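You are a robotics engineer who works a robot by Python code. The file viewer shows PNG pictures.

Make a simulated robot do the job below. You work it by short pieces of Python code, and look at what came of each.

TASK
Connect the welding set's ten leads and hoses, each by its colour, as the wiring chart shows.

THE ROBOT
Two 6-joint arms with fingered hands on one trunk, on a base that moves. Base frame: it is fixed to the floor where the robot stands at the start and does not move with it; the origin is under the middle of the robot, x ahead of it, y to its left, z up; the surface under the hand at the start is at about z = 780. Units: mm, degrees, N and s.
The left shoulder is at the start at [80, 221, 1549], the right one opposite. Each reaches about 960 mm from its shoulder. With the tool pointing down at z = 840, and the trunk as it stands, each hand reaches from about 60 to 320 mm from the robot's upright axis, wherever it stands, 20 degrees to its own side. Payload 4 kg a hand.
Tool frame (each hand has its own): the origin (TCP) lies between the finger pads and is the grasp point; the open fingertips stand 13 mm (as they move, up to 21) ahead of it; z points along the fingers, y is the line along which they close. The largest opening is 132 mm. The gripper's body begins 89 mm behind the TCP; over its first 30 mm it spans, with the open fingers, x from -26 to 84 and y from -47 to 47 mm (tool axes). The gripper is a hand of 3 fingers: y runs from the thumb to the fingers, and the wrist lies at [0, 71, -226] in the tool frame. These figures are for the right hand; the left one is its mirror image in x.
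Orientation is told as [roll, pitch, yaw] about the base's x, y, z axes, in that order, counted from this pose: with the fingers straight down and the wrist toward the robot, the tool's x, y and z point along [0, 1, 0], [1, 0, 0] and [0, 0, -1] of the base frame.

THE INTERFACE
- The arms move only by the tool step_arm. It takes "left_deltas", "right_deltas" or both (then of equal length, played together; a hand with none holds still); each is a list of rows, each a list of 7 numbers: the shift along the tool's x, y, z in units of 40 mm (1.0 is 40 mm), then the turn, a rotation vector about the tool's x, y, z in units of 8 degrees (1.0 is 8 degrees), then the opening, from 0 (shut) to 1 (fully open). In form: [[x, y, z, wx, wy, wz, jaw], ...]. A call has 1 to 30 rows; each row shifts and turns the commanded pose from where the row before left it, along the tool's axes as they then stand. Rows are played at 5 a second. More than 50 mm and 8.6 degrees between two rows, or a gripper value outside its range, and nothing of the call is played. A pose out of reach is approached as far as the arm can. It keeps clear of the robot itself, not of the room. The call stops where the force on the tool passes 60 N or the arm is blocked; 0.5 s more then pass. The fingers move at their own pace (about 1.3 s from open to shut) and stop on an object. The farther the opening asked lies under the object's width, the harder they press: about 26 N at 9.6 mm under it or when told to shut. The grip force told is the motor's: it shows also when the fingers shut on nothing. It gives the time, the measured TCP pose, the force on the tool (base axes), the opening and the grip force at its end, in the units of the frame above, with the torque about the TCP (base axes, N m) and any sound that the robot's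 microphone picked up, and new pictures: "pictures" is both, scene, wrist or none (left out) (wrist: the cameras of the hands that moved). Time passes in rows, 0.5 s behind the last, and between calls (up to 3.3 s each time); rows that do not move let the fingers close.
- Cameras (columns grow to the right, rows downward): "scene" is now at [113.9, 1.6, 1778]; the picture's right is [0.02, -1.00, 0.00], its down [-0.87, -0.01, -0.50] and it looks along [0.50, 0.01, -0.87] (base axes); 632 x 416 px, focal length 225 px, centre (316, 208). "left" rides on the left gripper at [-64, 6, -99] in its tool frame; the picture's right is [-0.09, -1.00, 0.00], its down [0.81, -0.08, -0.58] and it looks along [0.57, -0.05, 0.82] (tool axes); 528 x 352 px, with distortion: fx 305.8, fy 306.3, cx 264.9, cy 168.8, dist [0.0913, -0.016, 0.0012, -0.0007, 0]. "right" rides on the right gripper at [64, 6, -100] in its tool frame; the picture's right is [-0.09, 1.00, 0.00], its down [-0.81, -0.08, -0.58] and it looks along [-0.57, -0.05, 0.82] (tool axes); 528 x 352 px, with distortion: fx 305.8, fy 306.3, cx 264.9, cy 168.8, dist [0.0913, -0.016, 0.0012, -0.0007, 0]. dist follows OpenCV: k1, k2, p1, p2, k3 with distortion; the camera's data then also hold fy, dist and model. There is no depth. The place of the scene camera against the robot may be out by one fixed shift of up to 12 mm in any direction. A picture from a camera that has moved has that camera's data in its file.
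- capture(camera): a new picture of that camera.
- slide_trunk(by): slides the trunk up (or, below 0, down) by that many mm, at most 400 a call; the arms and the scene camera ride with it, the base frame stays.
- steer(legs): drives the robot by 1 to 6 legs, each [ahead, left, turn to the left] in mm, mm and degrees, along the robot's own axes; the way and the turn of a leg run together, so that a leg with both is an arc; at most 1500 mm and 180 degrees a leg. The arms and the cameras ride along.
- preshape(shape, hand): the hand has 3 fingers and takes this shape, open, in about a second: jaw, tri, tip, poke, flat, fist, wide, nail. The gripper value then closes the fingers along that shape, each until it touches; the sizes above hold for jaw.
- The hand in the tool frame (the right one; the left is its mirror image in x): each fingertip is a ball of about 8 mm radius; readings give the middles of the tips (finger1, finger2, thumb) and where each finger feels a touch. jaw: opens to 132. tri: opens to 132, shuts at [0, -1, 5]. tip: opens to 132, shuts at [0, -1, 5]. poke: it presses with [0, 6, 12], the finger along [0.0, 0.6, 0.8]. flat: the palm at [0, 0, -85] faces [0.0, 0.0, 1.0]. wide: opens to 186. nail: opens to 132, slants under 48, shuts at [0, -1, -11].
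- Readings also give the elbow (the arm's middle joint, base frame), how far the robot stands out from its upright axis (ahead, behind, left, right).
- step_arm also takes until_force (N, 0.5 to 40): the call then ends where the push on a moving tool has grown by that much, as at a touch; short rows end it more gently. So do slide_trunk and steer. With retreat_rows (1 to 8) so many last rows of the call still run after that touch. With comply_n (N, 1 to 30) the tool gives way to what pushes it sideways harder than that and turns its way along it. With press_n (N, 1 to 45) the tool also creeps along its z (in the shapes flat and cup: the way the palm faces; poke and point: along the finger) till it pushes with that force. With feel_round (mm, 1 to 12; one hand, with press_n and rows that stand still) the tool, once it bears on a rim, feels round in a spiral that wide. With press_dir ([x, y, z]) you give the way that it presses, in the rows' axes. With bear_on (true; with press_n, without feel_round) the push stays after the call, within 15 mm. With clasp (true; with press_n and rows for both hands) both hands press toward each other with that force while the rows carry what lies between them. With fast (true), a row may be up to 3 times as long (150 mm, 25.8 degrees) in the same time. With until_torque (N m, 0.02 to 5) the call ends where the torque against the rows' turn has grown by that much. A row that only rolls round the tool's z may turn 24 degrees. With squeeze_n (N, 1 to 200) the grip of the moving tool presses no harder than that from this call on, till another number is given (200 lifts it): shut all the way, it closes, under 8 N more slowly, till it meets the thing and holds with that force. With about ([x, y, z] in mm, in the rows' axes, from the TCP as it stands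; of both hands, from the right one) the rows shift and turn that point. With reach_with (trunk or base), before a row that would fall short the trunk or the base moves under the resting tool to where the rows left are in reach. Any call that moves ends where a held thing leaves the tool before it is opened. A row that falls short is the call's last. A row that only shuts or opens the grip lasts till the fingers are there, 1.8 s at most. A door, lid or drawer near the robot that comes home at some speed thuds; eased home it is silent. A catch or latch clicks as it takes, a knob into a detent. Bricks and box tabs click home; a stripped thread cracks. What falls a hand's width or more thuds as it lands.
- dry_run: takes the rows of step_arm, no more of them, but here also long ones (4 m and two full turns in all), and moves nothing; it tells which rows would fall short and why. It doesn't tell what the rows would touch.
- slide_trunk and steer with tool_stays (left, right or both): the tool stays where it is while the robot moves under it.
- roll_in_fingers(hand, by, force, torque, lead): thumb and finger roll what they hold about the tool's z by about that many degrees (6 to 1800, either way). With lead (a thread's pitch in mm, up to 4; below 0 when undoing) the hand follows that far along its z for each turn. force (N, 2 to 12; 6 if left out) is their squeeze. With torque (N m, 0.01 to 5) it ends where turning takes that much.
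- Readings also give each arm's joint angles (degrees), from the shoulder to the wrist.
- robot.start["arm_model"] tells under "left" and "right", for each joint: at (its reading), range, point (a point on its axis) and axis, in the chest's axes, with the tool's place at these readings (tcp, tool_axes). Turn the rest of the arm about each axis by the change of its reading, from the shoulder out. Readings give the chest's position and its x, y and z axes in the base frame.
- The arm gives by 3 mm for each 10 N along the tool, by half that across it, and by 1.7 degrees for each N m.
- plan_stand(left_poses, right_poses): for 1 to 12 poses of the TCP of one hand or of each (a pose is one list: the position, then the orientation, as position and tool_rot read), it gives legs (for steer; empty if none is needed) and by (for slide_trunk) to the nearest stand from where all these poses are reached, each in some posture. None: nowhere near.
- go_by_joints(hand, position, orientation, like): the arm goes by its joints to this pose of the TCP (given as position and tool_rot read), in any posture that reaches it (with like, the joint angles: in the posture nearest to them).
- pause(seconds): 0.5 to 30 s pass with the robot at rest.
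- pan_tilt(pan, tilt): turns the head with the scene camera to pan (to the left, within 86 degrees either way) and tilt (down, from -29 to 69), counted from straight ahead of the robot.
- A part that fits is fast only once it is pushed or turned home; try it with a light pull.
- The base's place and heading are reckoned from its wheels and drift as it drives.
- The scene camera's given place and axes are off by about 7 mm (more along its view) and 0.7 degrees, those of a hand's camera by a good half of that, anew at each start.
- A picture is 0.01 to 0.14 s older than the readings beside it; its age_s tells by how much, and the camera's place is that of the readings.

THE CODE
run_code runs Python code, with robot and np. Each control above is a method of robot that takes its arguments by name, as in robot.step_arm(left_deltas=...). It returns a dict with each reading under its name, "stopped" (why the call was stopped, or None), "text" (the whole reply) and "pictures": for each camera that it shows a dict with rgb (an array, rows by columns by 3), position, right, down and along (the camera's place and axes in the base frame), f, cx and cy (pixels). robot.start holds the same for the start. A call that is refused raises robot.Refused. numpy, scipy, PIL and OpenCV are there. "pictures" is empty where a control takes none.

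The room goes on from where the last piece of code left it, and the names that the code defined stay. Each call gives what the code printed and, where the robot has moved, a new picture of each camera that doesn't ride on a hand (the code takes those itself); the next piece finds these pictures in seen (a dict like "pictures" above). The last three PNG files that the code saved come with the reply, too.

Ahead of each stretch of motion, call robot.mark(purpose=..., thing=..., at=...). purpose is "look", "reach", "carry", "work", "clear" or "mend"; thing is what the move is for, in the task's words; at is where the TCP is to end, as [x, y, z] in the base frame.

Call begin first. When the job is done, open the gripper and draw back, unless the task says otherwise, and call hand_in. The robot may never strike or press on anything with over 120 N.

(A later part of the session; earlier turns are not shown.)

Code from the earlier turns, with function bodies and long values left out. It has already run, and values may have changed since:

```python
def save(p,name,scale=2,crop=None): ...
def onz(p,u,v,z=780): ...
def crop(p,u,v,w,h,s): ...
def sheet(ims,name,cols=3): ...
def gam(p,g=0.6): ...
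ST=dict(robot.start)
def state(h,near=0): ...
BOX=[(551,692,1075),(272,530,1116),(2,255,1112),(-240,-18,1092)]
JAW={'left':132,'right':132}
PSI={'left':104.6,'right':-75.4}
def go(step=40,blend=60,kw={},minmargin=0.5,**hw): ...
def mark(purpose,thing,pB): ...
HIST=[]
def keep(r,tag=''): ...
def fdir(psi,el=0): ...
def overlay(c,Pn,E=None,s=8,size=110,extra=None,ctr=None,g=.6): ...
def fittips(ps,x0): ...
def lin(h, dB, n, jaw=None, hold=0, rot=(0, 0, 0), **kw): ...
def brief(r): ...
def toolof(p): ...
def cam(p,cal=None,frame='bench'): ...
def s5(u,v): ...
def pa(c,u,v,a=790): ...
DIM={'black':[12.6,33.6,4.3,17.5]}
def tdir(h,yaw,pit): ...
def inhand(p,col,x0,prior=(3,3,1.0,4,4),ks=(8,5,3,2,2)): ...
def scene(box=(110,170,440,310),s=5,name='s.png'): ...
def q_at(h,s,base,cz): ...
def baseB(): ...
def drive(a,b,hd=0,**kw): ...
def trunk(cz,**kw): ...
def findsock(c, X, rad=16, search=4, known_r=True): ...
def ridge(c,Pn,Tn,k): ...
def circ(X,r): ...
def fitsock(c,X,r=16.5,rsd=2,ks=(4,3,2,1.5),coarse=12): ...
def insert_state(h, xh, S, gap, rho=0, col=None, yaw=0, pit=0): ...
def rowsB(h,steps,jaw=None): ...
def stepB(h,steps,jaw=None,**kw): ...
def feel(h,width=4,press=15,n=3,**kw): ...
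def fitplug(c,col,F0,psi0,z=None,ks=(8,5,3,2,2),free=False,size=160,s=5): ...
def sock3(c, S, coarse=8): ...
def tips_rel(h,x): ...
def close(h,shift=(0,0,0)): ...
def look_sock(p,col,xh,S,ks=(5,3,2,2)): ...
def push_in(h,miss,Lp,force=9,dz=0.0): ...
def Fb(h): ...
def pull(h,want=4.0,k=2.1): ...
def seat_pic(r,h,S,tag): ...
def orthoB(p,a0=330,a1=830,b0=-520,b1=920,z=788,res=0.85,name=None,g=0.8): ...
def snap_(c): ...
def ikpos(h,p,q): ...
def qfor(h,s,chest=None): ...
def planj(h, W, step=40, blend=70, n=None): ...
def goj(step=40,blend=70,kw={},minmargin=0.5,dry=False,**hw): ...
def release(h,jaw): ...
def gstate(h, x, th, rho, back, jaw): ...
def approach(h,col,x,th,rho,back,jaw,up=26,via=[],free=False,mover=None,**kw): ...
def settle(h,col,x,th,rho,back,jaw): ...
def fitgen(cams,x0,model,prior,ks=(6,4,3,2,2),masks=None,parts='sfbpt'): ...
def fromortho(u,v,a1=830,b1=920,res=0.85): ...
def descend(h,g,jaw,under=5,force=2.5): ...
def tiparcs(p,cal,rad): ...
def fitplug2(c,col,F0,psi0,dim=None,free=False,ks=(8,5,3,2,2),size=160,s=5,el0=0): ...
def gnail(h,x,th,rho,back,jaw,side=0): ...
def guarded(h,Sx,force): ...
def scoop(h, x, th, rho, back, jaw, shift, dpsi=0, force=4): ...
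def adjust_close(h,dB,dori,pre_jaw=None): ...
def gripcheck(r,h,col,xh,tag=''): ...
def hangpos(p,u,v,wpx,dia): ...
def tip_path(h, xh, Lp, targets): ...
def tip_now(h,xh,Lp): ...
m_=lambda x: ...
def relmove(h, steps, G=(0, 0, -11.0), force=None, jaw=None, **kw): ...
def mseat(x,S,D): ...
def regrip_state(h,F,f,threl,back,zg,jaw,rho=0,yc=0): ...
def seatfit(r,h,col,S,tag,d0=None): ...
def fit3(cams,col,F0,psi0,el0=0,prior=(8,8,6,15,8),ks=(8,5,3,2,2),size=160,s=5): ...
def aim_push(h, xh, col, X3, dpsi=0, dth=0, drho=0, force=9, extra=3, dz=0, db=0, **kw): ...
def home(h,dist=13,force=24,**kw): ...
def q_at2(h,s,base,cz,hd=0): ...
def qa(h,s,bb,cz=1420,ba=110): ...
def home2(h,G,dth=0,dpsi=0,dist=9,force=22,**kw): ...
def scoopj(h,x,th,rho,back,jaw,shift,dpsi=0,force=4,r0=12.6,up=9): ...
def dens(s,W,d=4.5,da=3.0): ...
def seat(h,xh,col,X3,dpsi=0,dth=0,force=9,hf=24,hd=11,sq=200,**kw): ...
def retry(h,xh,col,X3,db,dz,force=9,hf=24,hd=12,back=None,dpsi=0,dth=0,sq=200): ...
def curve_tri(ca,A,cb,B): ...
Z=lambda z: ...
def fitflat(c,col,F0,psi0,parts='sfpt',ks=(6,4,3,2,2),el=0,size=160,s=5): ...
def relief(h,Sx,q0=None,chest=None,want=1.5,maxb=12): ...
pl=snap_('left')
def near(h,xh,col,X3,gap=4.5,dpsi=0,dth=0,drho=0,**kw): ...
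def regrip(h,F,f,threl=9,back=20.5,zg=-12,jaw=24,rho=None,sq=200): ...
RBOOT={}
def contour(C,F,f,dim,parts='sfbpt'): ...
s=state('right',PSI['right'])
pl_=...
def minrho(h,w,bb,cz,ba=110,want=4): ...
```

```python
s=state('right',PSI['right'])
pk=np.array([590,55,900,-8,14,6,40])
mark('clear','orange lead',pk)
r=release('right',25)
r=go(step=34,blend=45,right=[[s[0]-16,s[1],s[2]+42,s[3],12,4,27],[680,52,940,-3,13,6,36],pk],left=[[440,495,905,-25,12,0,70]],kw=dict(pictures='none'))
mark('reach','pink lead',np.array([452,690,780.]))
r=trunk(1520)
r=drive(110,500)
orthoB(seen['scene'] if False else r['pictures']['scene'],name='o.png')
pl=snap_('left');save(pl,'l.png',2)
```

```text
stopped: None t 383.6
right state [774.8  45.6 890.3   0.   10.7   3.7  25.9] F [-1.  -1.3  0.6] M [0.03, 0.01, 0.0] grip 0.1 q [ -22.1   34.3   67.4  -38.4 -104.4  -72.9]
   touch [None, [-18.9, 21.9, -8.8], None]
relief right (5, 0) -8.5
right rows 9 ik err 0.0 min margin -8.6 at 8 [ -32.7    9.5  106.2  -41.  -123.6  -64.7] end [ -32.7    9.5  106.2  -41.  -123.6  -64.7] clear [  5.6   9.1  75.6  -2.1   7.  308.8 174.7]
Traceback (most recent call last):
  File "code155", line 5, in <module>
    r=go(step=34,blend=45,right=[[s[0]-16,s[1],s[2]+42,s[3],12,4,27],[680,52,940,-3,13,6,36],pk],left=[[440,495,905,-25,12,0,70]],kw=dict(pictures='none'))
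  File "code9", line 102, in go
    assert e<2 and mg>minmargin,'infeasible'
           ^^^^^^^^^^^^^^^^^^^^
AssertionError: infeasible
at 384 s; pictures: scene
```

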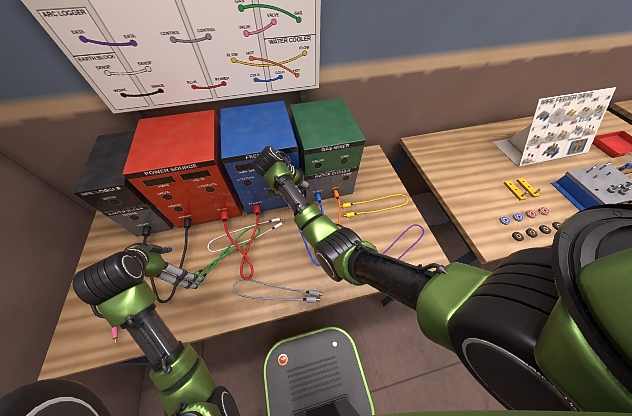

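```python
s=state('right',PSI['right'])
pk=np.array([700,48,935,4,10,12,40])
mark('clear','orange lead',pk)
r=go(step=30,blend=30,right=[[s[0]-14,s[1],s[2]+34,s[3],11,5,27],pk],left=[[440,495,905,-25,12,0,70]],kw=dict(pictures='none'))
mark('reach','pink lead',np.array([452,690,780.]))
r=trunk(1520)
r=drive(110,500)
orthoB(r['pictures']['scene'],name='o.png')
pl=snap_('left');save(pl,'l.png',2)
```

```text
relief right (5, 0) 0.1
right rows 8 ik err 0.0 min margin 1.0 at 7 [ -21.6   23.9   92.8  -32.4 -114.   -82.1] end [ -21.6   23.9   92.8  -32.4 -114.   -82.1] clear [  4.    7.4  74.1  -3.3   4.5 307.6 173.2]
left rows 8 ik err 0.0 min margin 8.3 at 3 [  27.4  -16.6  138.7   -3.9  -80.1 -152.6] end [  35.2  -21.4  137.3  -10.8  -75.8 -147. ] clear [244.7 272.1 293.1 237.8 306.2 557.9 446.8]
stopped: None t 385.8
right state [695.3  48.  934.    4.2  10.   12.4  39. ] F [ 1.  -0.  -1.1] M [0.0, -0.01, 0.01] grip 0.0 q [ -21.6   23.    94.8  -32.3 -114.6  -82.5]
left state [438.9 494.  906.2 -25.   12.1   0.   70.7] F [ 0.3 -0.7  0.2] M [0.0, 0.02, -0.01] grip 0.1 q [  35.6  -22.1  138.   -10.4  -75.7 -147.3]
stopped: None t 388.1
chest [131.6, 72.5, 1520.7]
stopped: None t 390.9
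base [107.2 508.2   0.2]
left state [ 442.3  896.9 1053.2  -25.2   12.1    0.2   69.6] F [-0.2  0.   0. ] M [-0.03, 0.0, 0.0] grip 0.1 q [  35.8  -22.1  138.1  -10.3  -75.7 -147.6]
right state [ 698.6  450.5 1081.     4.    10.    12.5   39. ] F [0.7 0.1 0.6] M [-0.02, -0.01, -0.03] grip 0.1 q [ -21.6   22.9   94.8  -32.3 -114.7  -82.5]
at 391 s; pictures: scene, o.png, l.png
```

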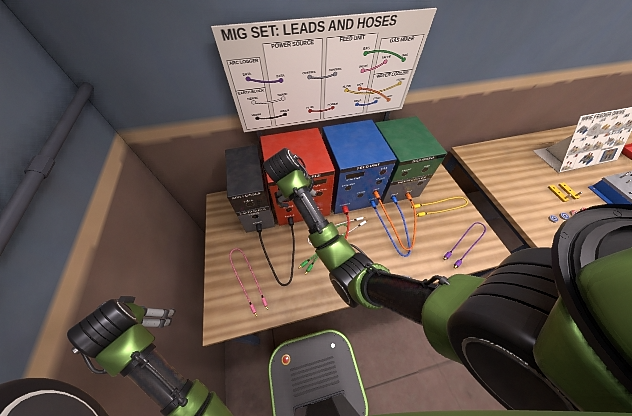

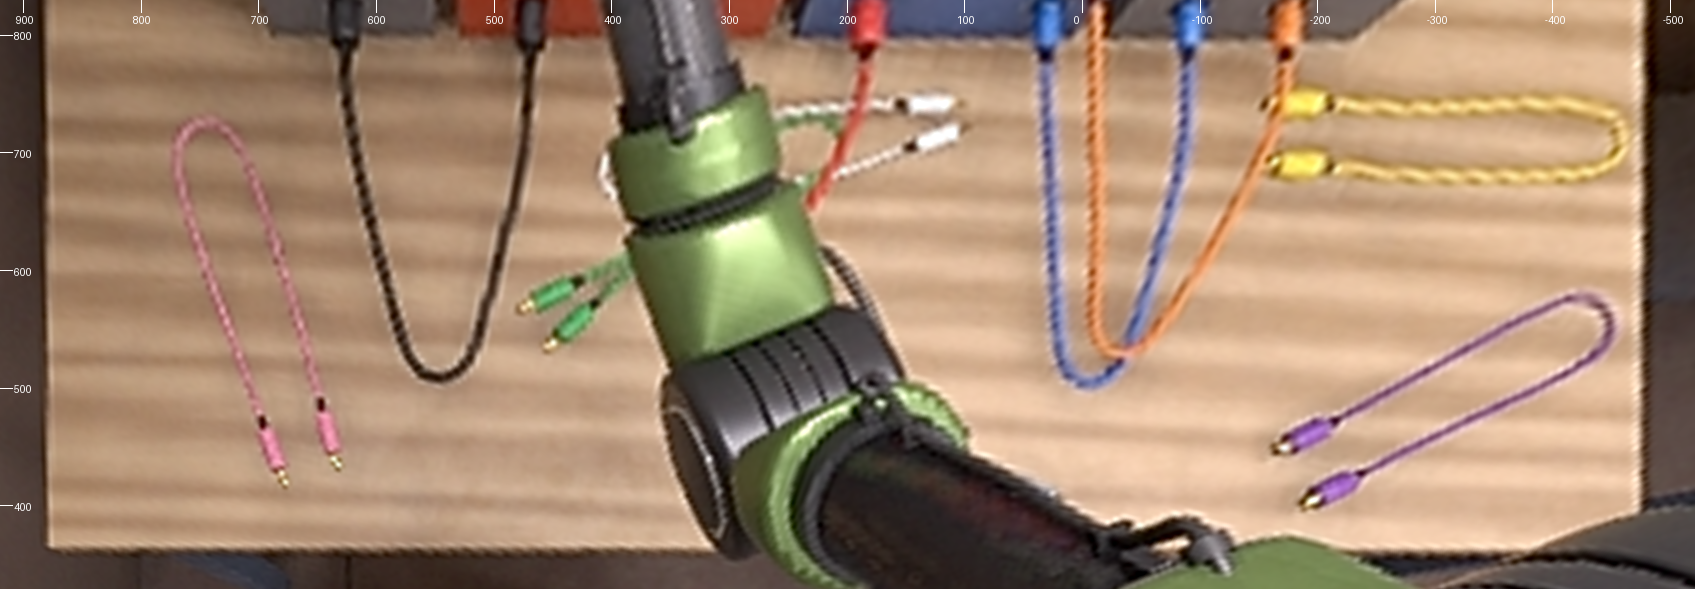

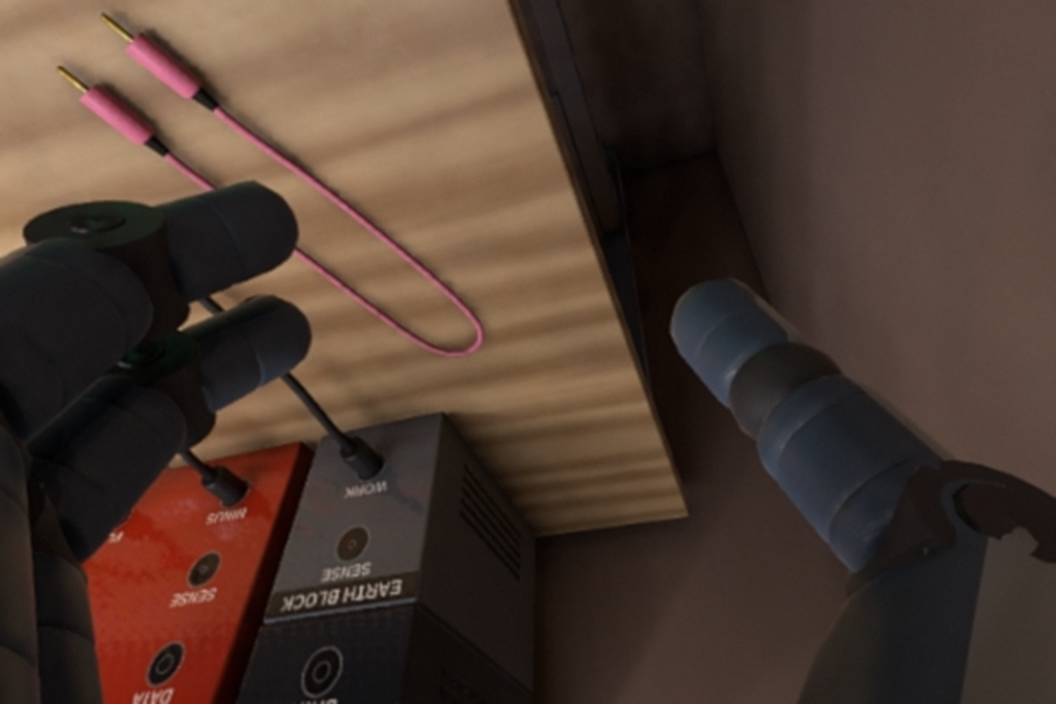

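```python
cl=cam(pl);DIM['pink']=[7.52,33.5,2.0,17.0]
F0=onz(cl,66,20,787.3);print(F0,onz(cl,98,45,787.3),onz(cl,52,7,787.3),'other',onz(cl,43,46,787.3))
xf,im=fitplug2(cl,'pink',F0[:2],-165,free=True,size=80,s=8,ks=(5,3,2,2));print(xf);sheet([im],'z.png',1)
xp=xf[:5].copy();xp[3]=-165 if xp[3]>0 else xp[3]
g=gnail('right',xp,11,0,20,28);g1=gnail('right',xp,10,0,20,36);g1[2]+=34;g1[:3]-=5*fdir(xp[3]);print(g,g1)
W=[[610,470,985,-16,14,16,38],[510,510,885,-50,12,21,36],[450,590,850,-95,10,11,36],[450,665,832,-138,10,0,36],g1]
r=go(step=40,blend=60,right=W,kw=dict(pictures='wrist'))
V=keep(r,'pre pink');cR=cam(V['right']);save(V['right'],'r.png',2)
x,im2=fitplug2(cR,'pink',xp[:2],xp[3],ks=(16,10,6,4,3,2));print(x);sheet([im,im2],'z.png',2)
```

```text
[427.6 678.2 787.3] [459.6 690.3 787.3] [413.3 675.  787.3] other [442.  630.7 787.3]
[ 428.5  675.2  785.2 -162.8   -0.1    5.4   34.4    1.4   16. ]
[ 446.6  680.8  779.9 -162.8   11.     0.    28. ] [ 451.4  682.3  813.7 -162.8   10.     0.    36. ]
relief right (5, 8) 1.1
right rows 27 ik err 0.0 min margin 1.3 at 0 [ -21.8   21.6   95.   -31.4 -113.7  -79.3] end [-46.7  18.8  53.1  43.6 -65.  106.3] clear [105.2 138.3 161.5  77.9 182.1 377.7 274.8]
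stopped: None t 396.7
right state [ 449.4  682.2  815.  -162.8    9.9    0.1   35.9] F [0.3 0.5 0.2] M [-0.0, 0.01, 0.01] grip 0.1 q [-47.   17.9  54.8  43.3 -65.4 107. ]
[ 429.7  677.7  787.8 -160.5    0.8]
at 397 s; pictures: scene, r.png, z.png
```

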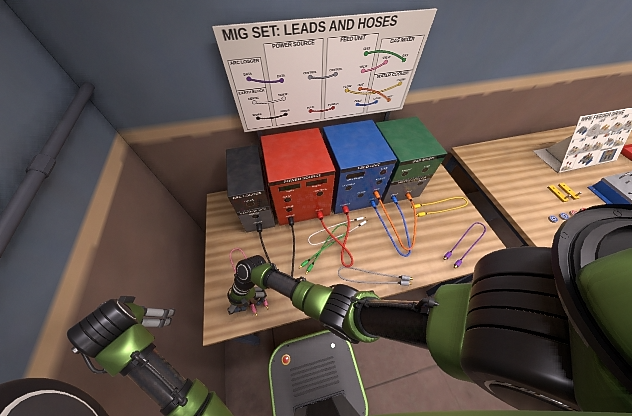

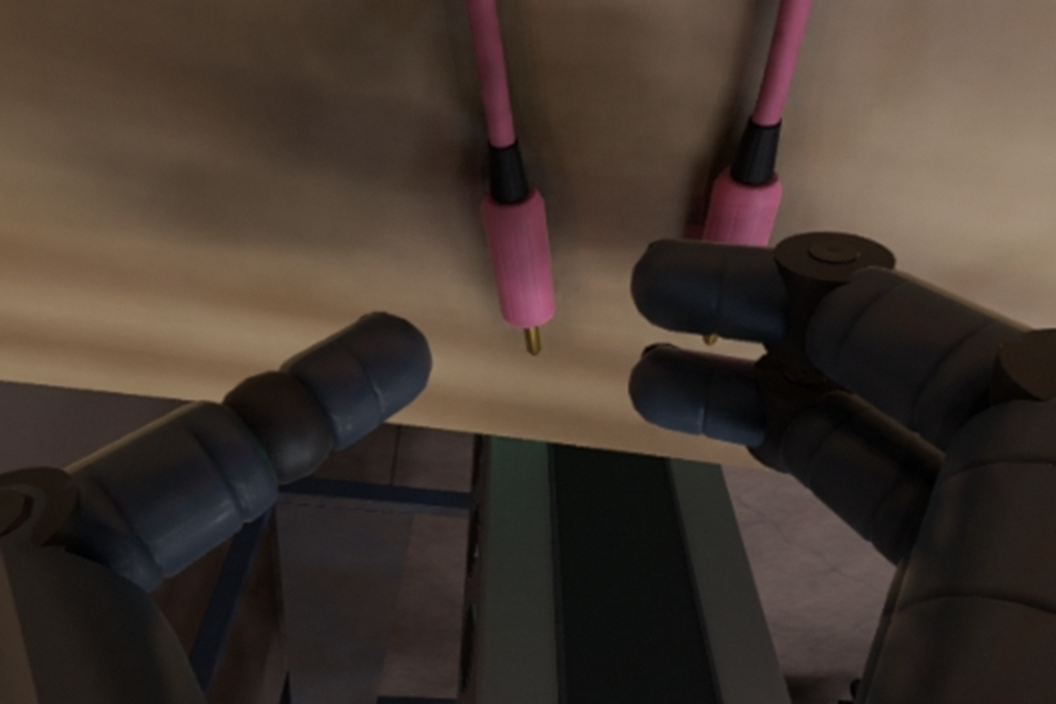

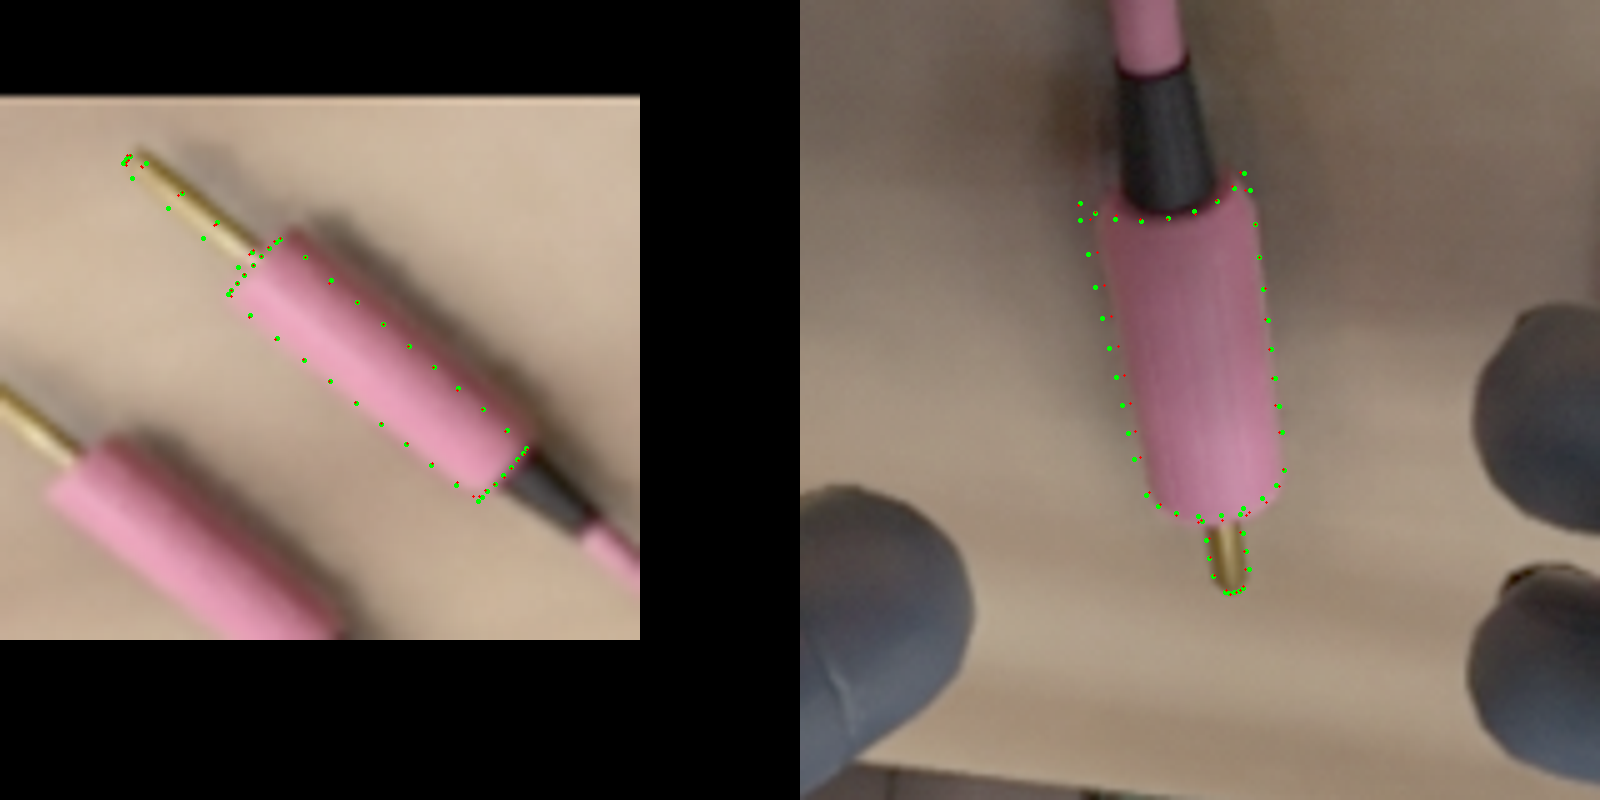

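```python
def fitdims(cams,col,F0,psi0,d0,ks=(5,3,2,2,2),size=160,s=5):
    def m(x):
        return np.r_[x[:2],779.8+x[3]],fdir(x[2]),[x[3],34.6,x[4],16.7,x[5]]
    x,sd,obs=fitgen(cams,[F0[0],F0[1],psi0,*d0],m,[10,10,15,1,.5,.7],ks)
    return x,[overlay(c,contour(c['position'],*m(x))[0],o[0],s=s,size=size) for c,o in zip(cams,obs)]
xd,ims=fitdims([cR],'pink',[428.5,677],-161,[6.7,1.9,4.1]);print(xd)
DIM['pink']=[round(xd[3],2),34.6,xd[4],16.7];RBOOT[DIM['pink'][0]]=xd[5]
x=np.r_[xd[:2],779.8+xd[3],xd[2]]
g=gnail('right',x,6.5,0,21.3,23);print(g)
r=descend('right',g,23,force=3)
c=cam(keep(r,'at pink')['right']);x2,im2=fitflat(c,'pink',x,x[3],parts='sfbpt');print(x2);tips_rel('right',x2)
sheet(ims+[im2],'z.png',2)
```

```text
[ 427.   676.8 -161.9    6.8    1.8    4.5]
[ 446.4  683.1  778.8 -161.9    6.5    0.    23. ]
right rows 13 ik err 0.0 min margin 28.8 at 12 [-47.8  20.2  43.8  46.3 -56.7  98. ] end [-47.8  20.2  43.8  46.3 -56.7  98. ] clear [287.7 266.8 238.  321.1 230.3 427.8 347.6]
stopped: stopped in row 12 (right hand): the force on the tool changed by as much as was asked; the commanded pose now lies on the row's line, as far along as the tool got t 399.5
   stopped in row 12 (right hand): the force on the tool changed by as much as was asked; the commanded pose now lies on the row's line, as far along as the tool got
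right state [ 446.6  682.7  779.8 -162.1    6.9    0.1   22.9] F [-0.3  0.7  0.8] M [0.02, -0.03, 0.02] grip 0.0 q [-48.1  19.1  46.9  45.2 -57.9 100.3]
   touch [None, None, [5.4, -18.8, -1.1]]
[ 427.5  676.9  786.6 -161.8]
   along -32.6 side 19.6 up 2.4
   along -9.1 side 20.4 up 5.9
   along -21.6 side -19.9 up 5.0
at 399 s; pictures: scene, z.png
```

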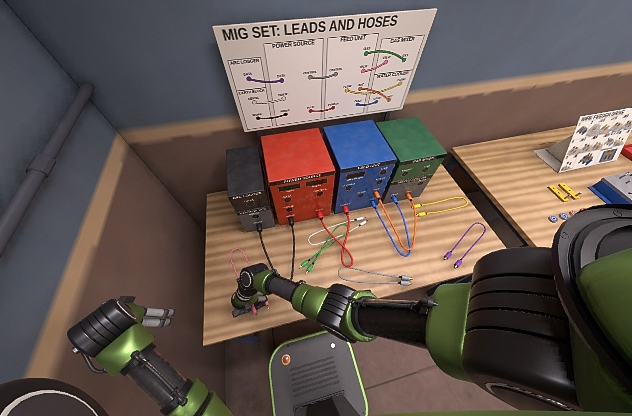

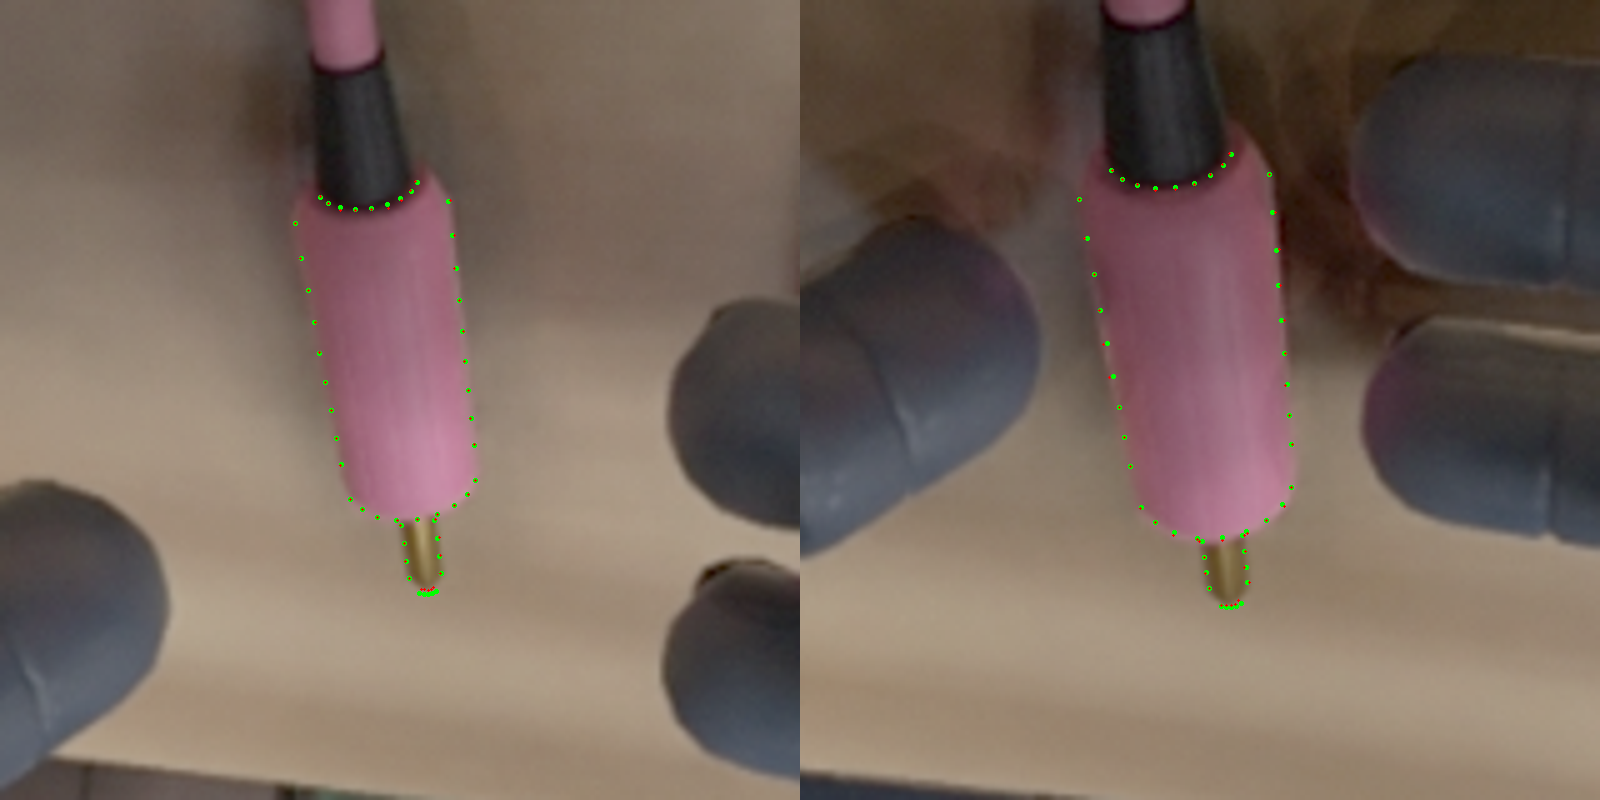

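```python
r=relmove('right',[[0,0,-1.6,0,-1.5,0,20],[0,0,0,0,0,0,0],[0,0,0,0,0,0,0],[0,0,0,0,0,0,0]],G=(0,0,-11),squeeze_n=8);PSI['right']=state('right',-162)[3]
xh,im=gripcheck(r,'right','pink',[-21,0,-6,0,5],'pink closed');sheet([im],'z.png',1)
```

```text
stopped: None t 401.1
right state [ 446.9  682.3  778.3 -161.5    5.2    0.3   11.2] F [-0.4  1.1  1. ] M [-0.05, -0.0, 0.01] grip 8.5 q [-48.5  18.   48.4  44.6 -57.   99.7]
   touch [[9.9, 8.2, -9.9], [-10.8, 7.0, -9.6], [-0.3, -6.1, -11.2]] tips [[11.9, 14.6, -10.6], [-11.6, 13.4, -11.0], [-0.5, -11.6, -12.6]] front 546.2
   inhand [-19.2   0.9  -9.1  -0.8   7. ] axis beyond tips [-2.3, 1.0, 1.2] tips [[11.9, 14.6, -10.6], [-11.6, 13.4, -11.0], [-0.5, -11.6, -12.6]] touch [[9.9, 8.2, -9.9], [-10.8, 7.0, -9.6], [-0.3, -6.1, -11.2]]
at 401 s; pictures: scene, z.png
```

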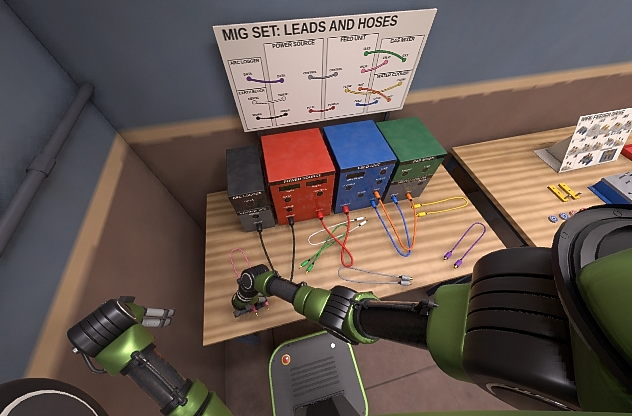

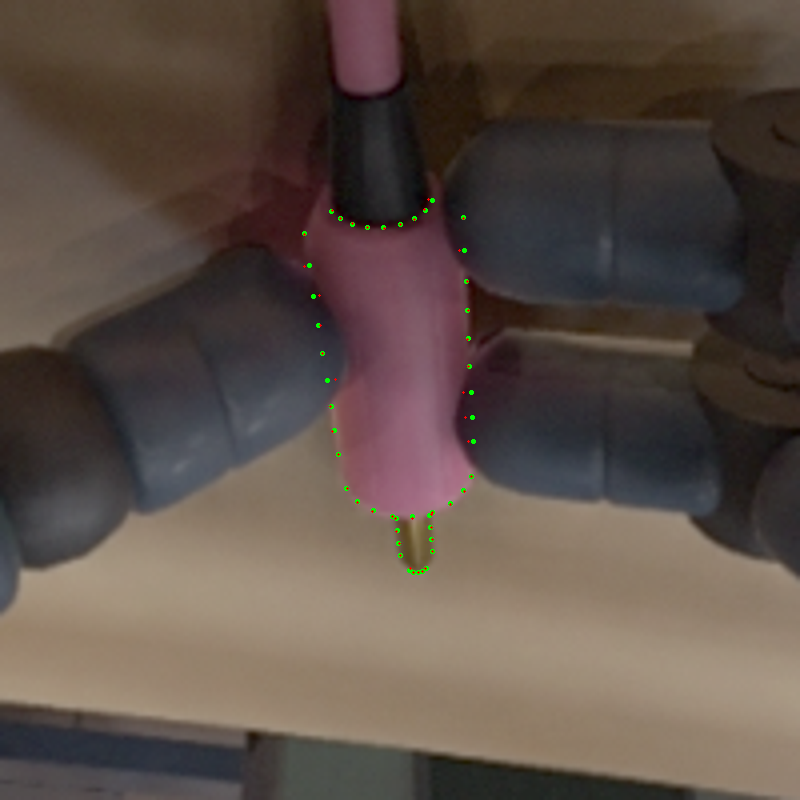

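```python
W=[[440,674,815,-152,8,0,0],[430,625,838,-116,10,0,0],[440,565,850,-88,12,8,0],[470,515,865,-62,14,19,0],[515,485,900,-38,20,17,0],[570,465,980,-18,36,13,0],[620,460,1130,-8,58,3,0],[664,466,1330,-8,80,0,0],[672,470,1415,-10,85,0,0]]
mark('carry','pink lead',insert_state('right',xh,[788,-68,1005],0))
r=go(step=36,blend=60,right=W,kw=dict(pictures='wrist'))
xh2,im=gripcheck(r,'right','pink',xh,'pink up');sheet([im],'z.png',1)
pl=snap_('left');save(pl,'l.png',2)
```

```text
relief right (5, 0) 2.9
right rows 39 ik err 0.0 min margin 4.4 at 14 [ -50.     3.2   83.     5.5 -110.6   43.2] end [-46.4  20.6 122.7 -92.8 -97.  -56.5] clear [247.6 275.3 248.1 150.5 230.6 423.3 349.8]
stopped: None t 410.8
right state [ 671.7  466.3 1412.9  -10.3   85.     0.3   10.3] F [0.6 0.6 0.5] M [-0.02, -0.04, 0.02] grip 8.2 q [-46.8  20.1 123.5 -93.4 -97.4 -56.5]
   inhand [-20.8   0.2  -7.2  -2.2   5.3] axis beyond tips [2.4, 2.9, 3.6] tips [[11.6, 12.9, -12.7], [-11.6, 13.4, -11.0], [-0.5, -11.6, -12.6]] touch [[9.1, 7.8, -11.0], [-11.3, 7.3, -10.8], [-0.4, -6.2, -10.7]]
at 412 s; pictures: scene, z.png, l.png
```

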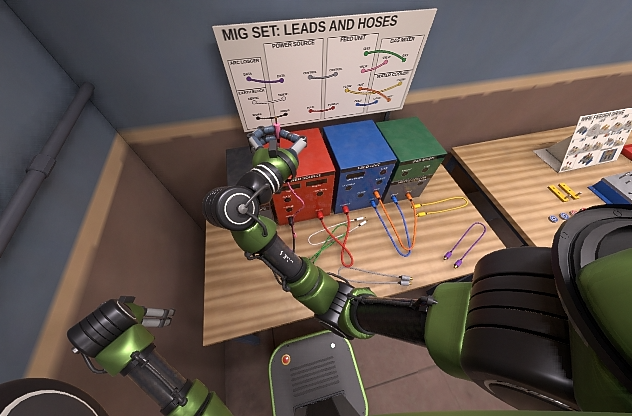

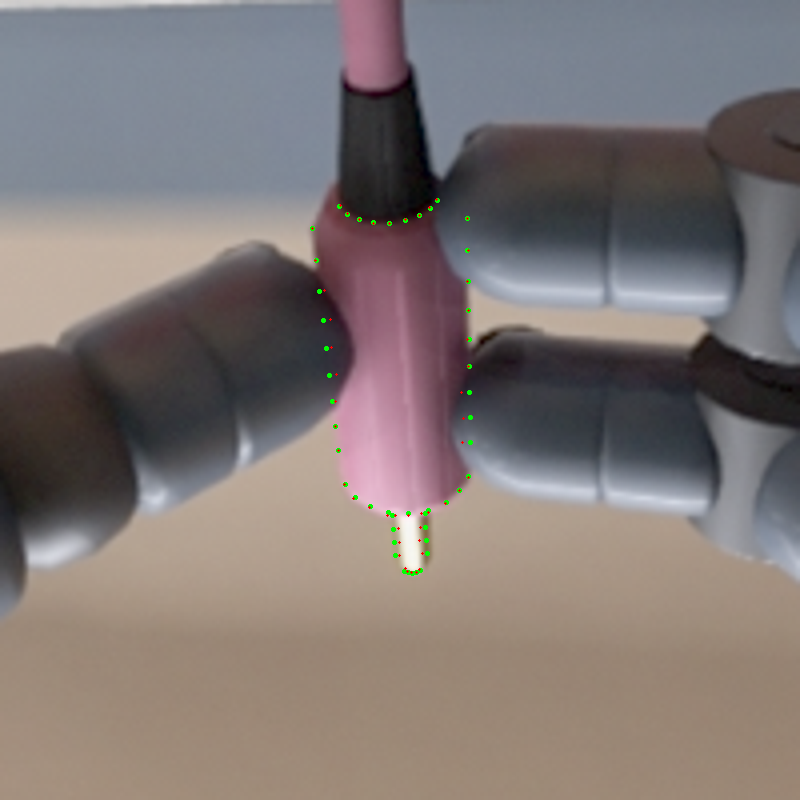

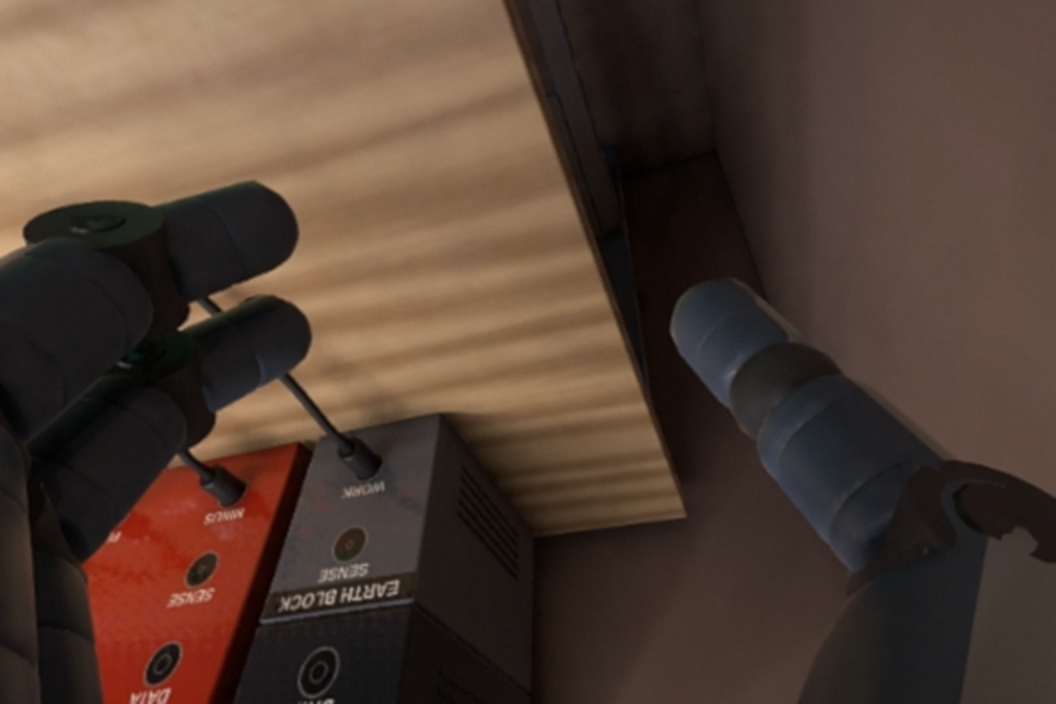

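```python
crop(seen['scene'],290,205,100,130,8).save('z.png')
cs=cam(seen['scene'])
for z in (800,850,900): print(z,onz(cs,289,221,z))
```

```text
800 [803.9 477.9 800. ]
850 [773.4 478.4 850. ]
900 [742.9 478.9 900. ]
at 412 s; pictures: z.png
```

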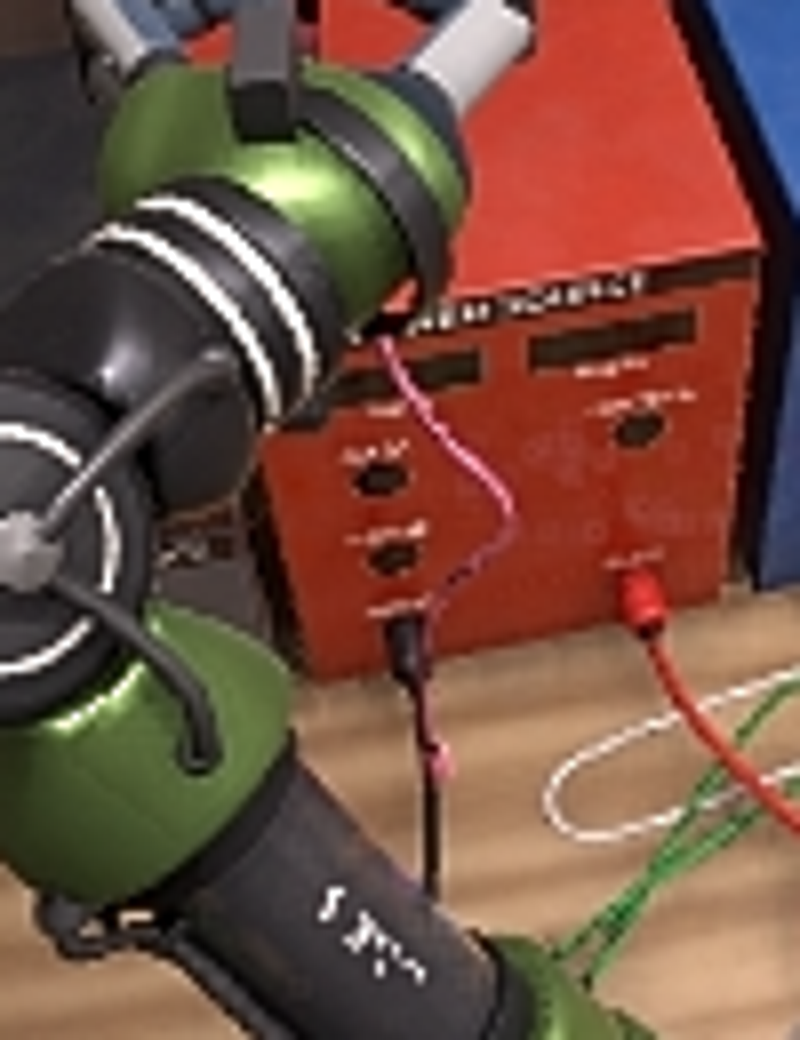

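```python
for z in (830,860,890): print(z,onz(cs,294.8,235.3,z))
r=stepB('right',[[-4,0,12]],squeeze_n=6,pictures='none')
r=drive(110,155)
pl=snap_('left');save(pl,'l.png',2)
ps=snap_('scene');crop(ps,290,205,100,130,8).save('z.png')
```

```text
830 [704. 466. 830.]
860 [688.4 466.7 860. ]
890 [672.7 467.4 890. ]
stopped: None t 415.2
right state [ 666.5  466.5 1425.   -10.3   85.     0.3    9.5] F [ 0.4  0.4 -1. ] M [0.0, -0.01, 0.01] grip 6.3 q [-47.3  21.3 124.6 -94.  -97.6 -58.8]
   touch [[9.4, 7.5, -9.7], [-11.1, 6.4, -8.3], [-0.7, -5.5, -10.4]]
stopped: None t 417.6
base [110.6 152.6  -0.5]
left state [ 443.7  547.3 1051.3  -25.4   12.    -0.1   69.6] F [-0.2 -0.9 -0.1] M [-0.05, 0.03, -0.01] grip 0.1 q [  35.7  -22.   138.   -10.4  -75.7 -147.5]
right state [ 668.4  115.1 1425.4  -10.7   85.     0.1    9.2] F [ 0.7  0.1 -0.8] M [-0.03, -0.04, 0.0] grip 6.1 q [-47.3  21.3 124.6 -94.  -97.6 -58.8]
at 418 s; pictures: scene, l.png, z.png
```

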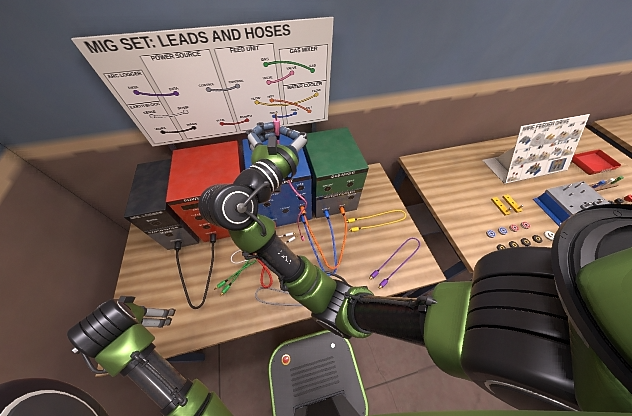

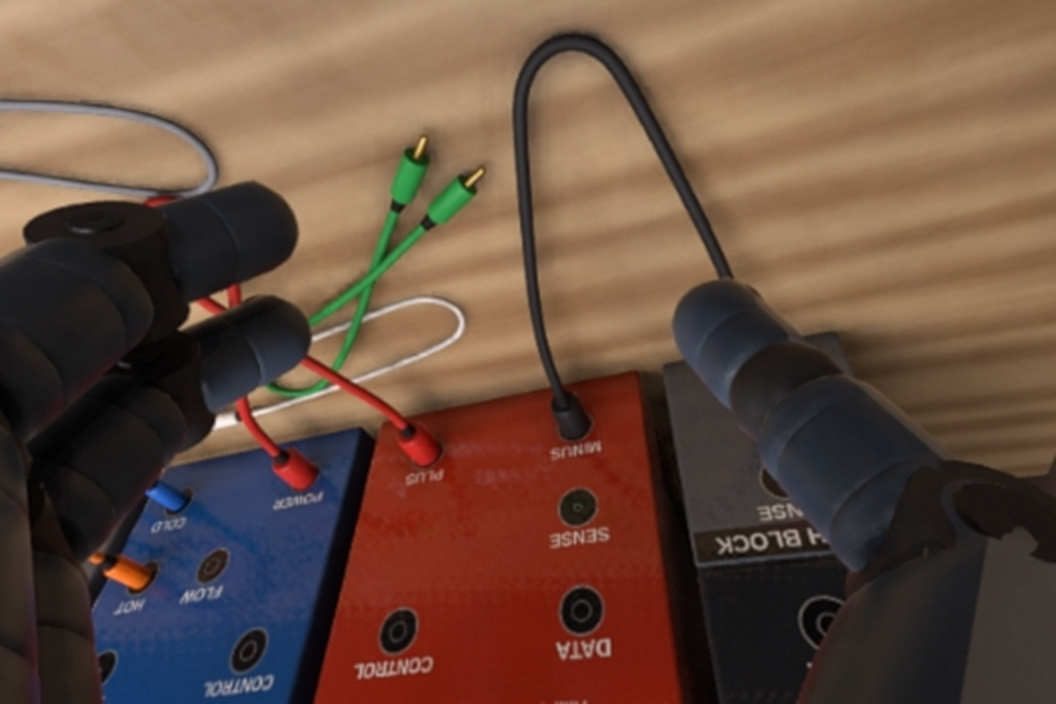

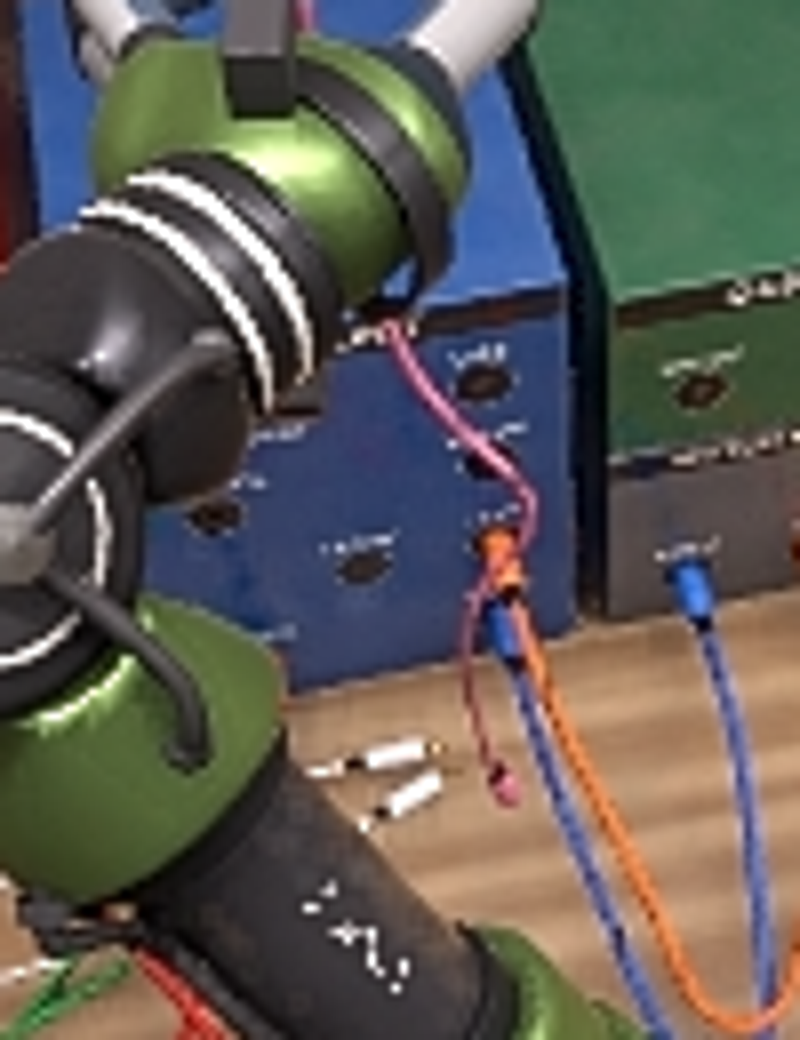

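```python
pR=snap_('right');x_,sd,im=inhand(pR,'pink',xh2,prior=(3,3,3,4,5));print(x_,ST['right_fingertips'],ST['right_gripper_width'],ST.get('right_touch'),ST['time'])
P=[p for p in HIST if p['tag'] in('pink closed','pink up')]+[pR]
sheet([crop(gam(p,.7),265,185,110,130,5) for p in P]+[im],'z.png',4)
ps=snap_('scene');crop(ps,290,205,100,130,6).save('s.png')
```

```text
[-20.6  -0.5  -6.6  -3.1   5. ] [[11.2, 12.8, -10.8], [-12.0, 11.7, -10.8], [-0.2, -13.3, -12.8]] 9.2 [[9.7, 7.0, -8.9], [-10.9, 5.5, -8.8], [0.0, -6.0, -10.2]] 417.6
at 422 s; pictures: s.png
```

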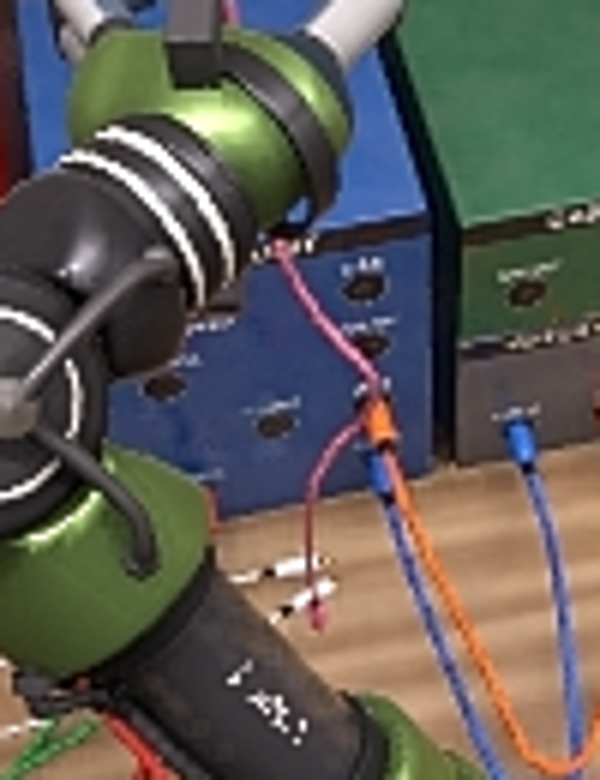

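```python
xh=x_.copy();S=np.array([787,-68,1005.])
gi=insert_state('right',xh,S,16.7+16,0,pit=1.0)
W=[[648,122,1355,-12,82,0,0],[605,118,1275,-12,72,0,0],[540,105,1165,-6,52,0,0],[550,35,1085,0,35,0,0],[645,-50,1020,2,16,0,0],gi]
r=go(step=36,blend=60,right=W,kw=dict(pictures='wrist'))
V=keep(r,'pink pre');xh,X3,tip,f=look_sock(V['right'],'pink',xh,S,ks=(8,5,3,2,2));save(V['right'],'r.png',2);print(r['right_touch'],ST['right_fingertips'],BOX)
```

```text
relief right (0, 8) 0.1
right rows 20 ik err 0.0 min margin 1.6 at 8 [ -55.6   -6.2  126.4  -78.  -113.4  -43.8] end [ -7.3  23.4  77.6 -40.5 -96.3 -90.4] clear [ 37.   57.8 105.4  35.5  81.6 363.  226. ]
stopped: None t 427.2
right state [734.5 -70.1 995.8   3.3   6.1   0.    9.3] F [-0.  -0.7 -0.7] M [-0.01, 0.02, 0.02] grip 4.3 q [ -7.6  22.4  79.6 -40.6 -96.9 -90.7]
inhand [-20.   -0.4  -8.4  -2.9   3. ] | socket [ 787.   -65.4 1005.4] by size [ 788.   -65.4 1004.8] good 0.96 | tip [ 769.8  -69.3 1007.3] dir [0.3 3.2] | miss [17.2  3.9 -1.9] [18.1  4.  -2.5]
[[8.1, 7.1, -10.1], [-11.3, 5.7, -10.0], [0.6, -6.1, -9.6]] [[11.2, 12.8, -10.8], [-12.0, 11.7, -10.8], [-0.4, -13.5, -12.2]] [(551, 692, 1075), (272, 530, 1116), (2, 255, 1112), (-240, -18, 1092)]
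at 427 s; pictures: scene, z.png, r.png
```

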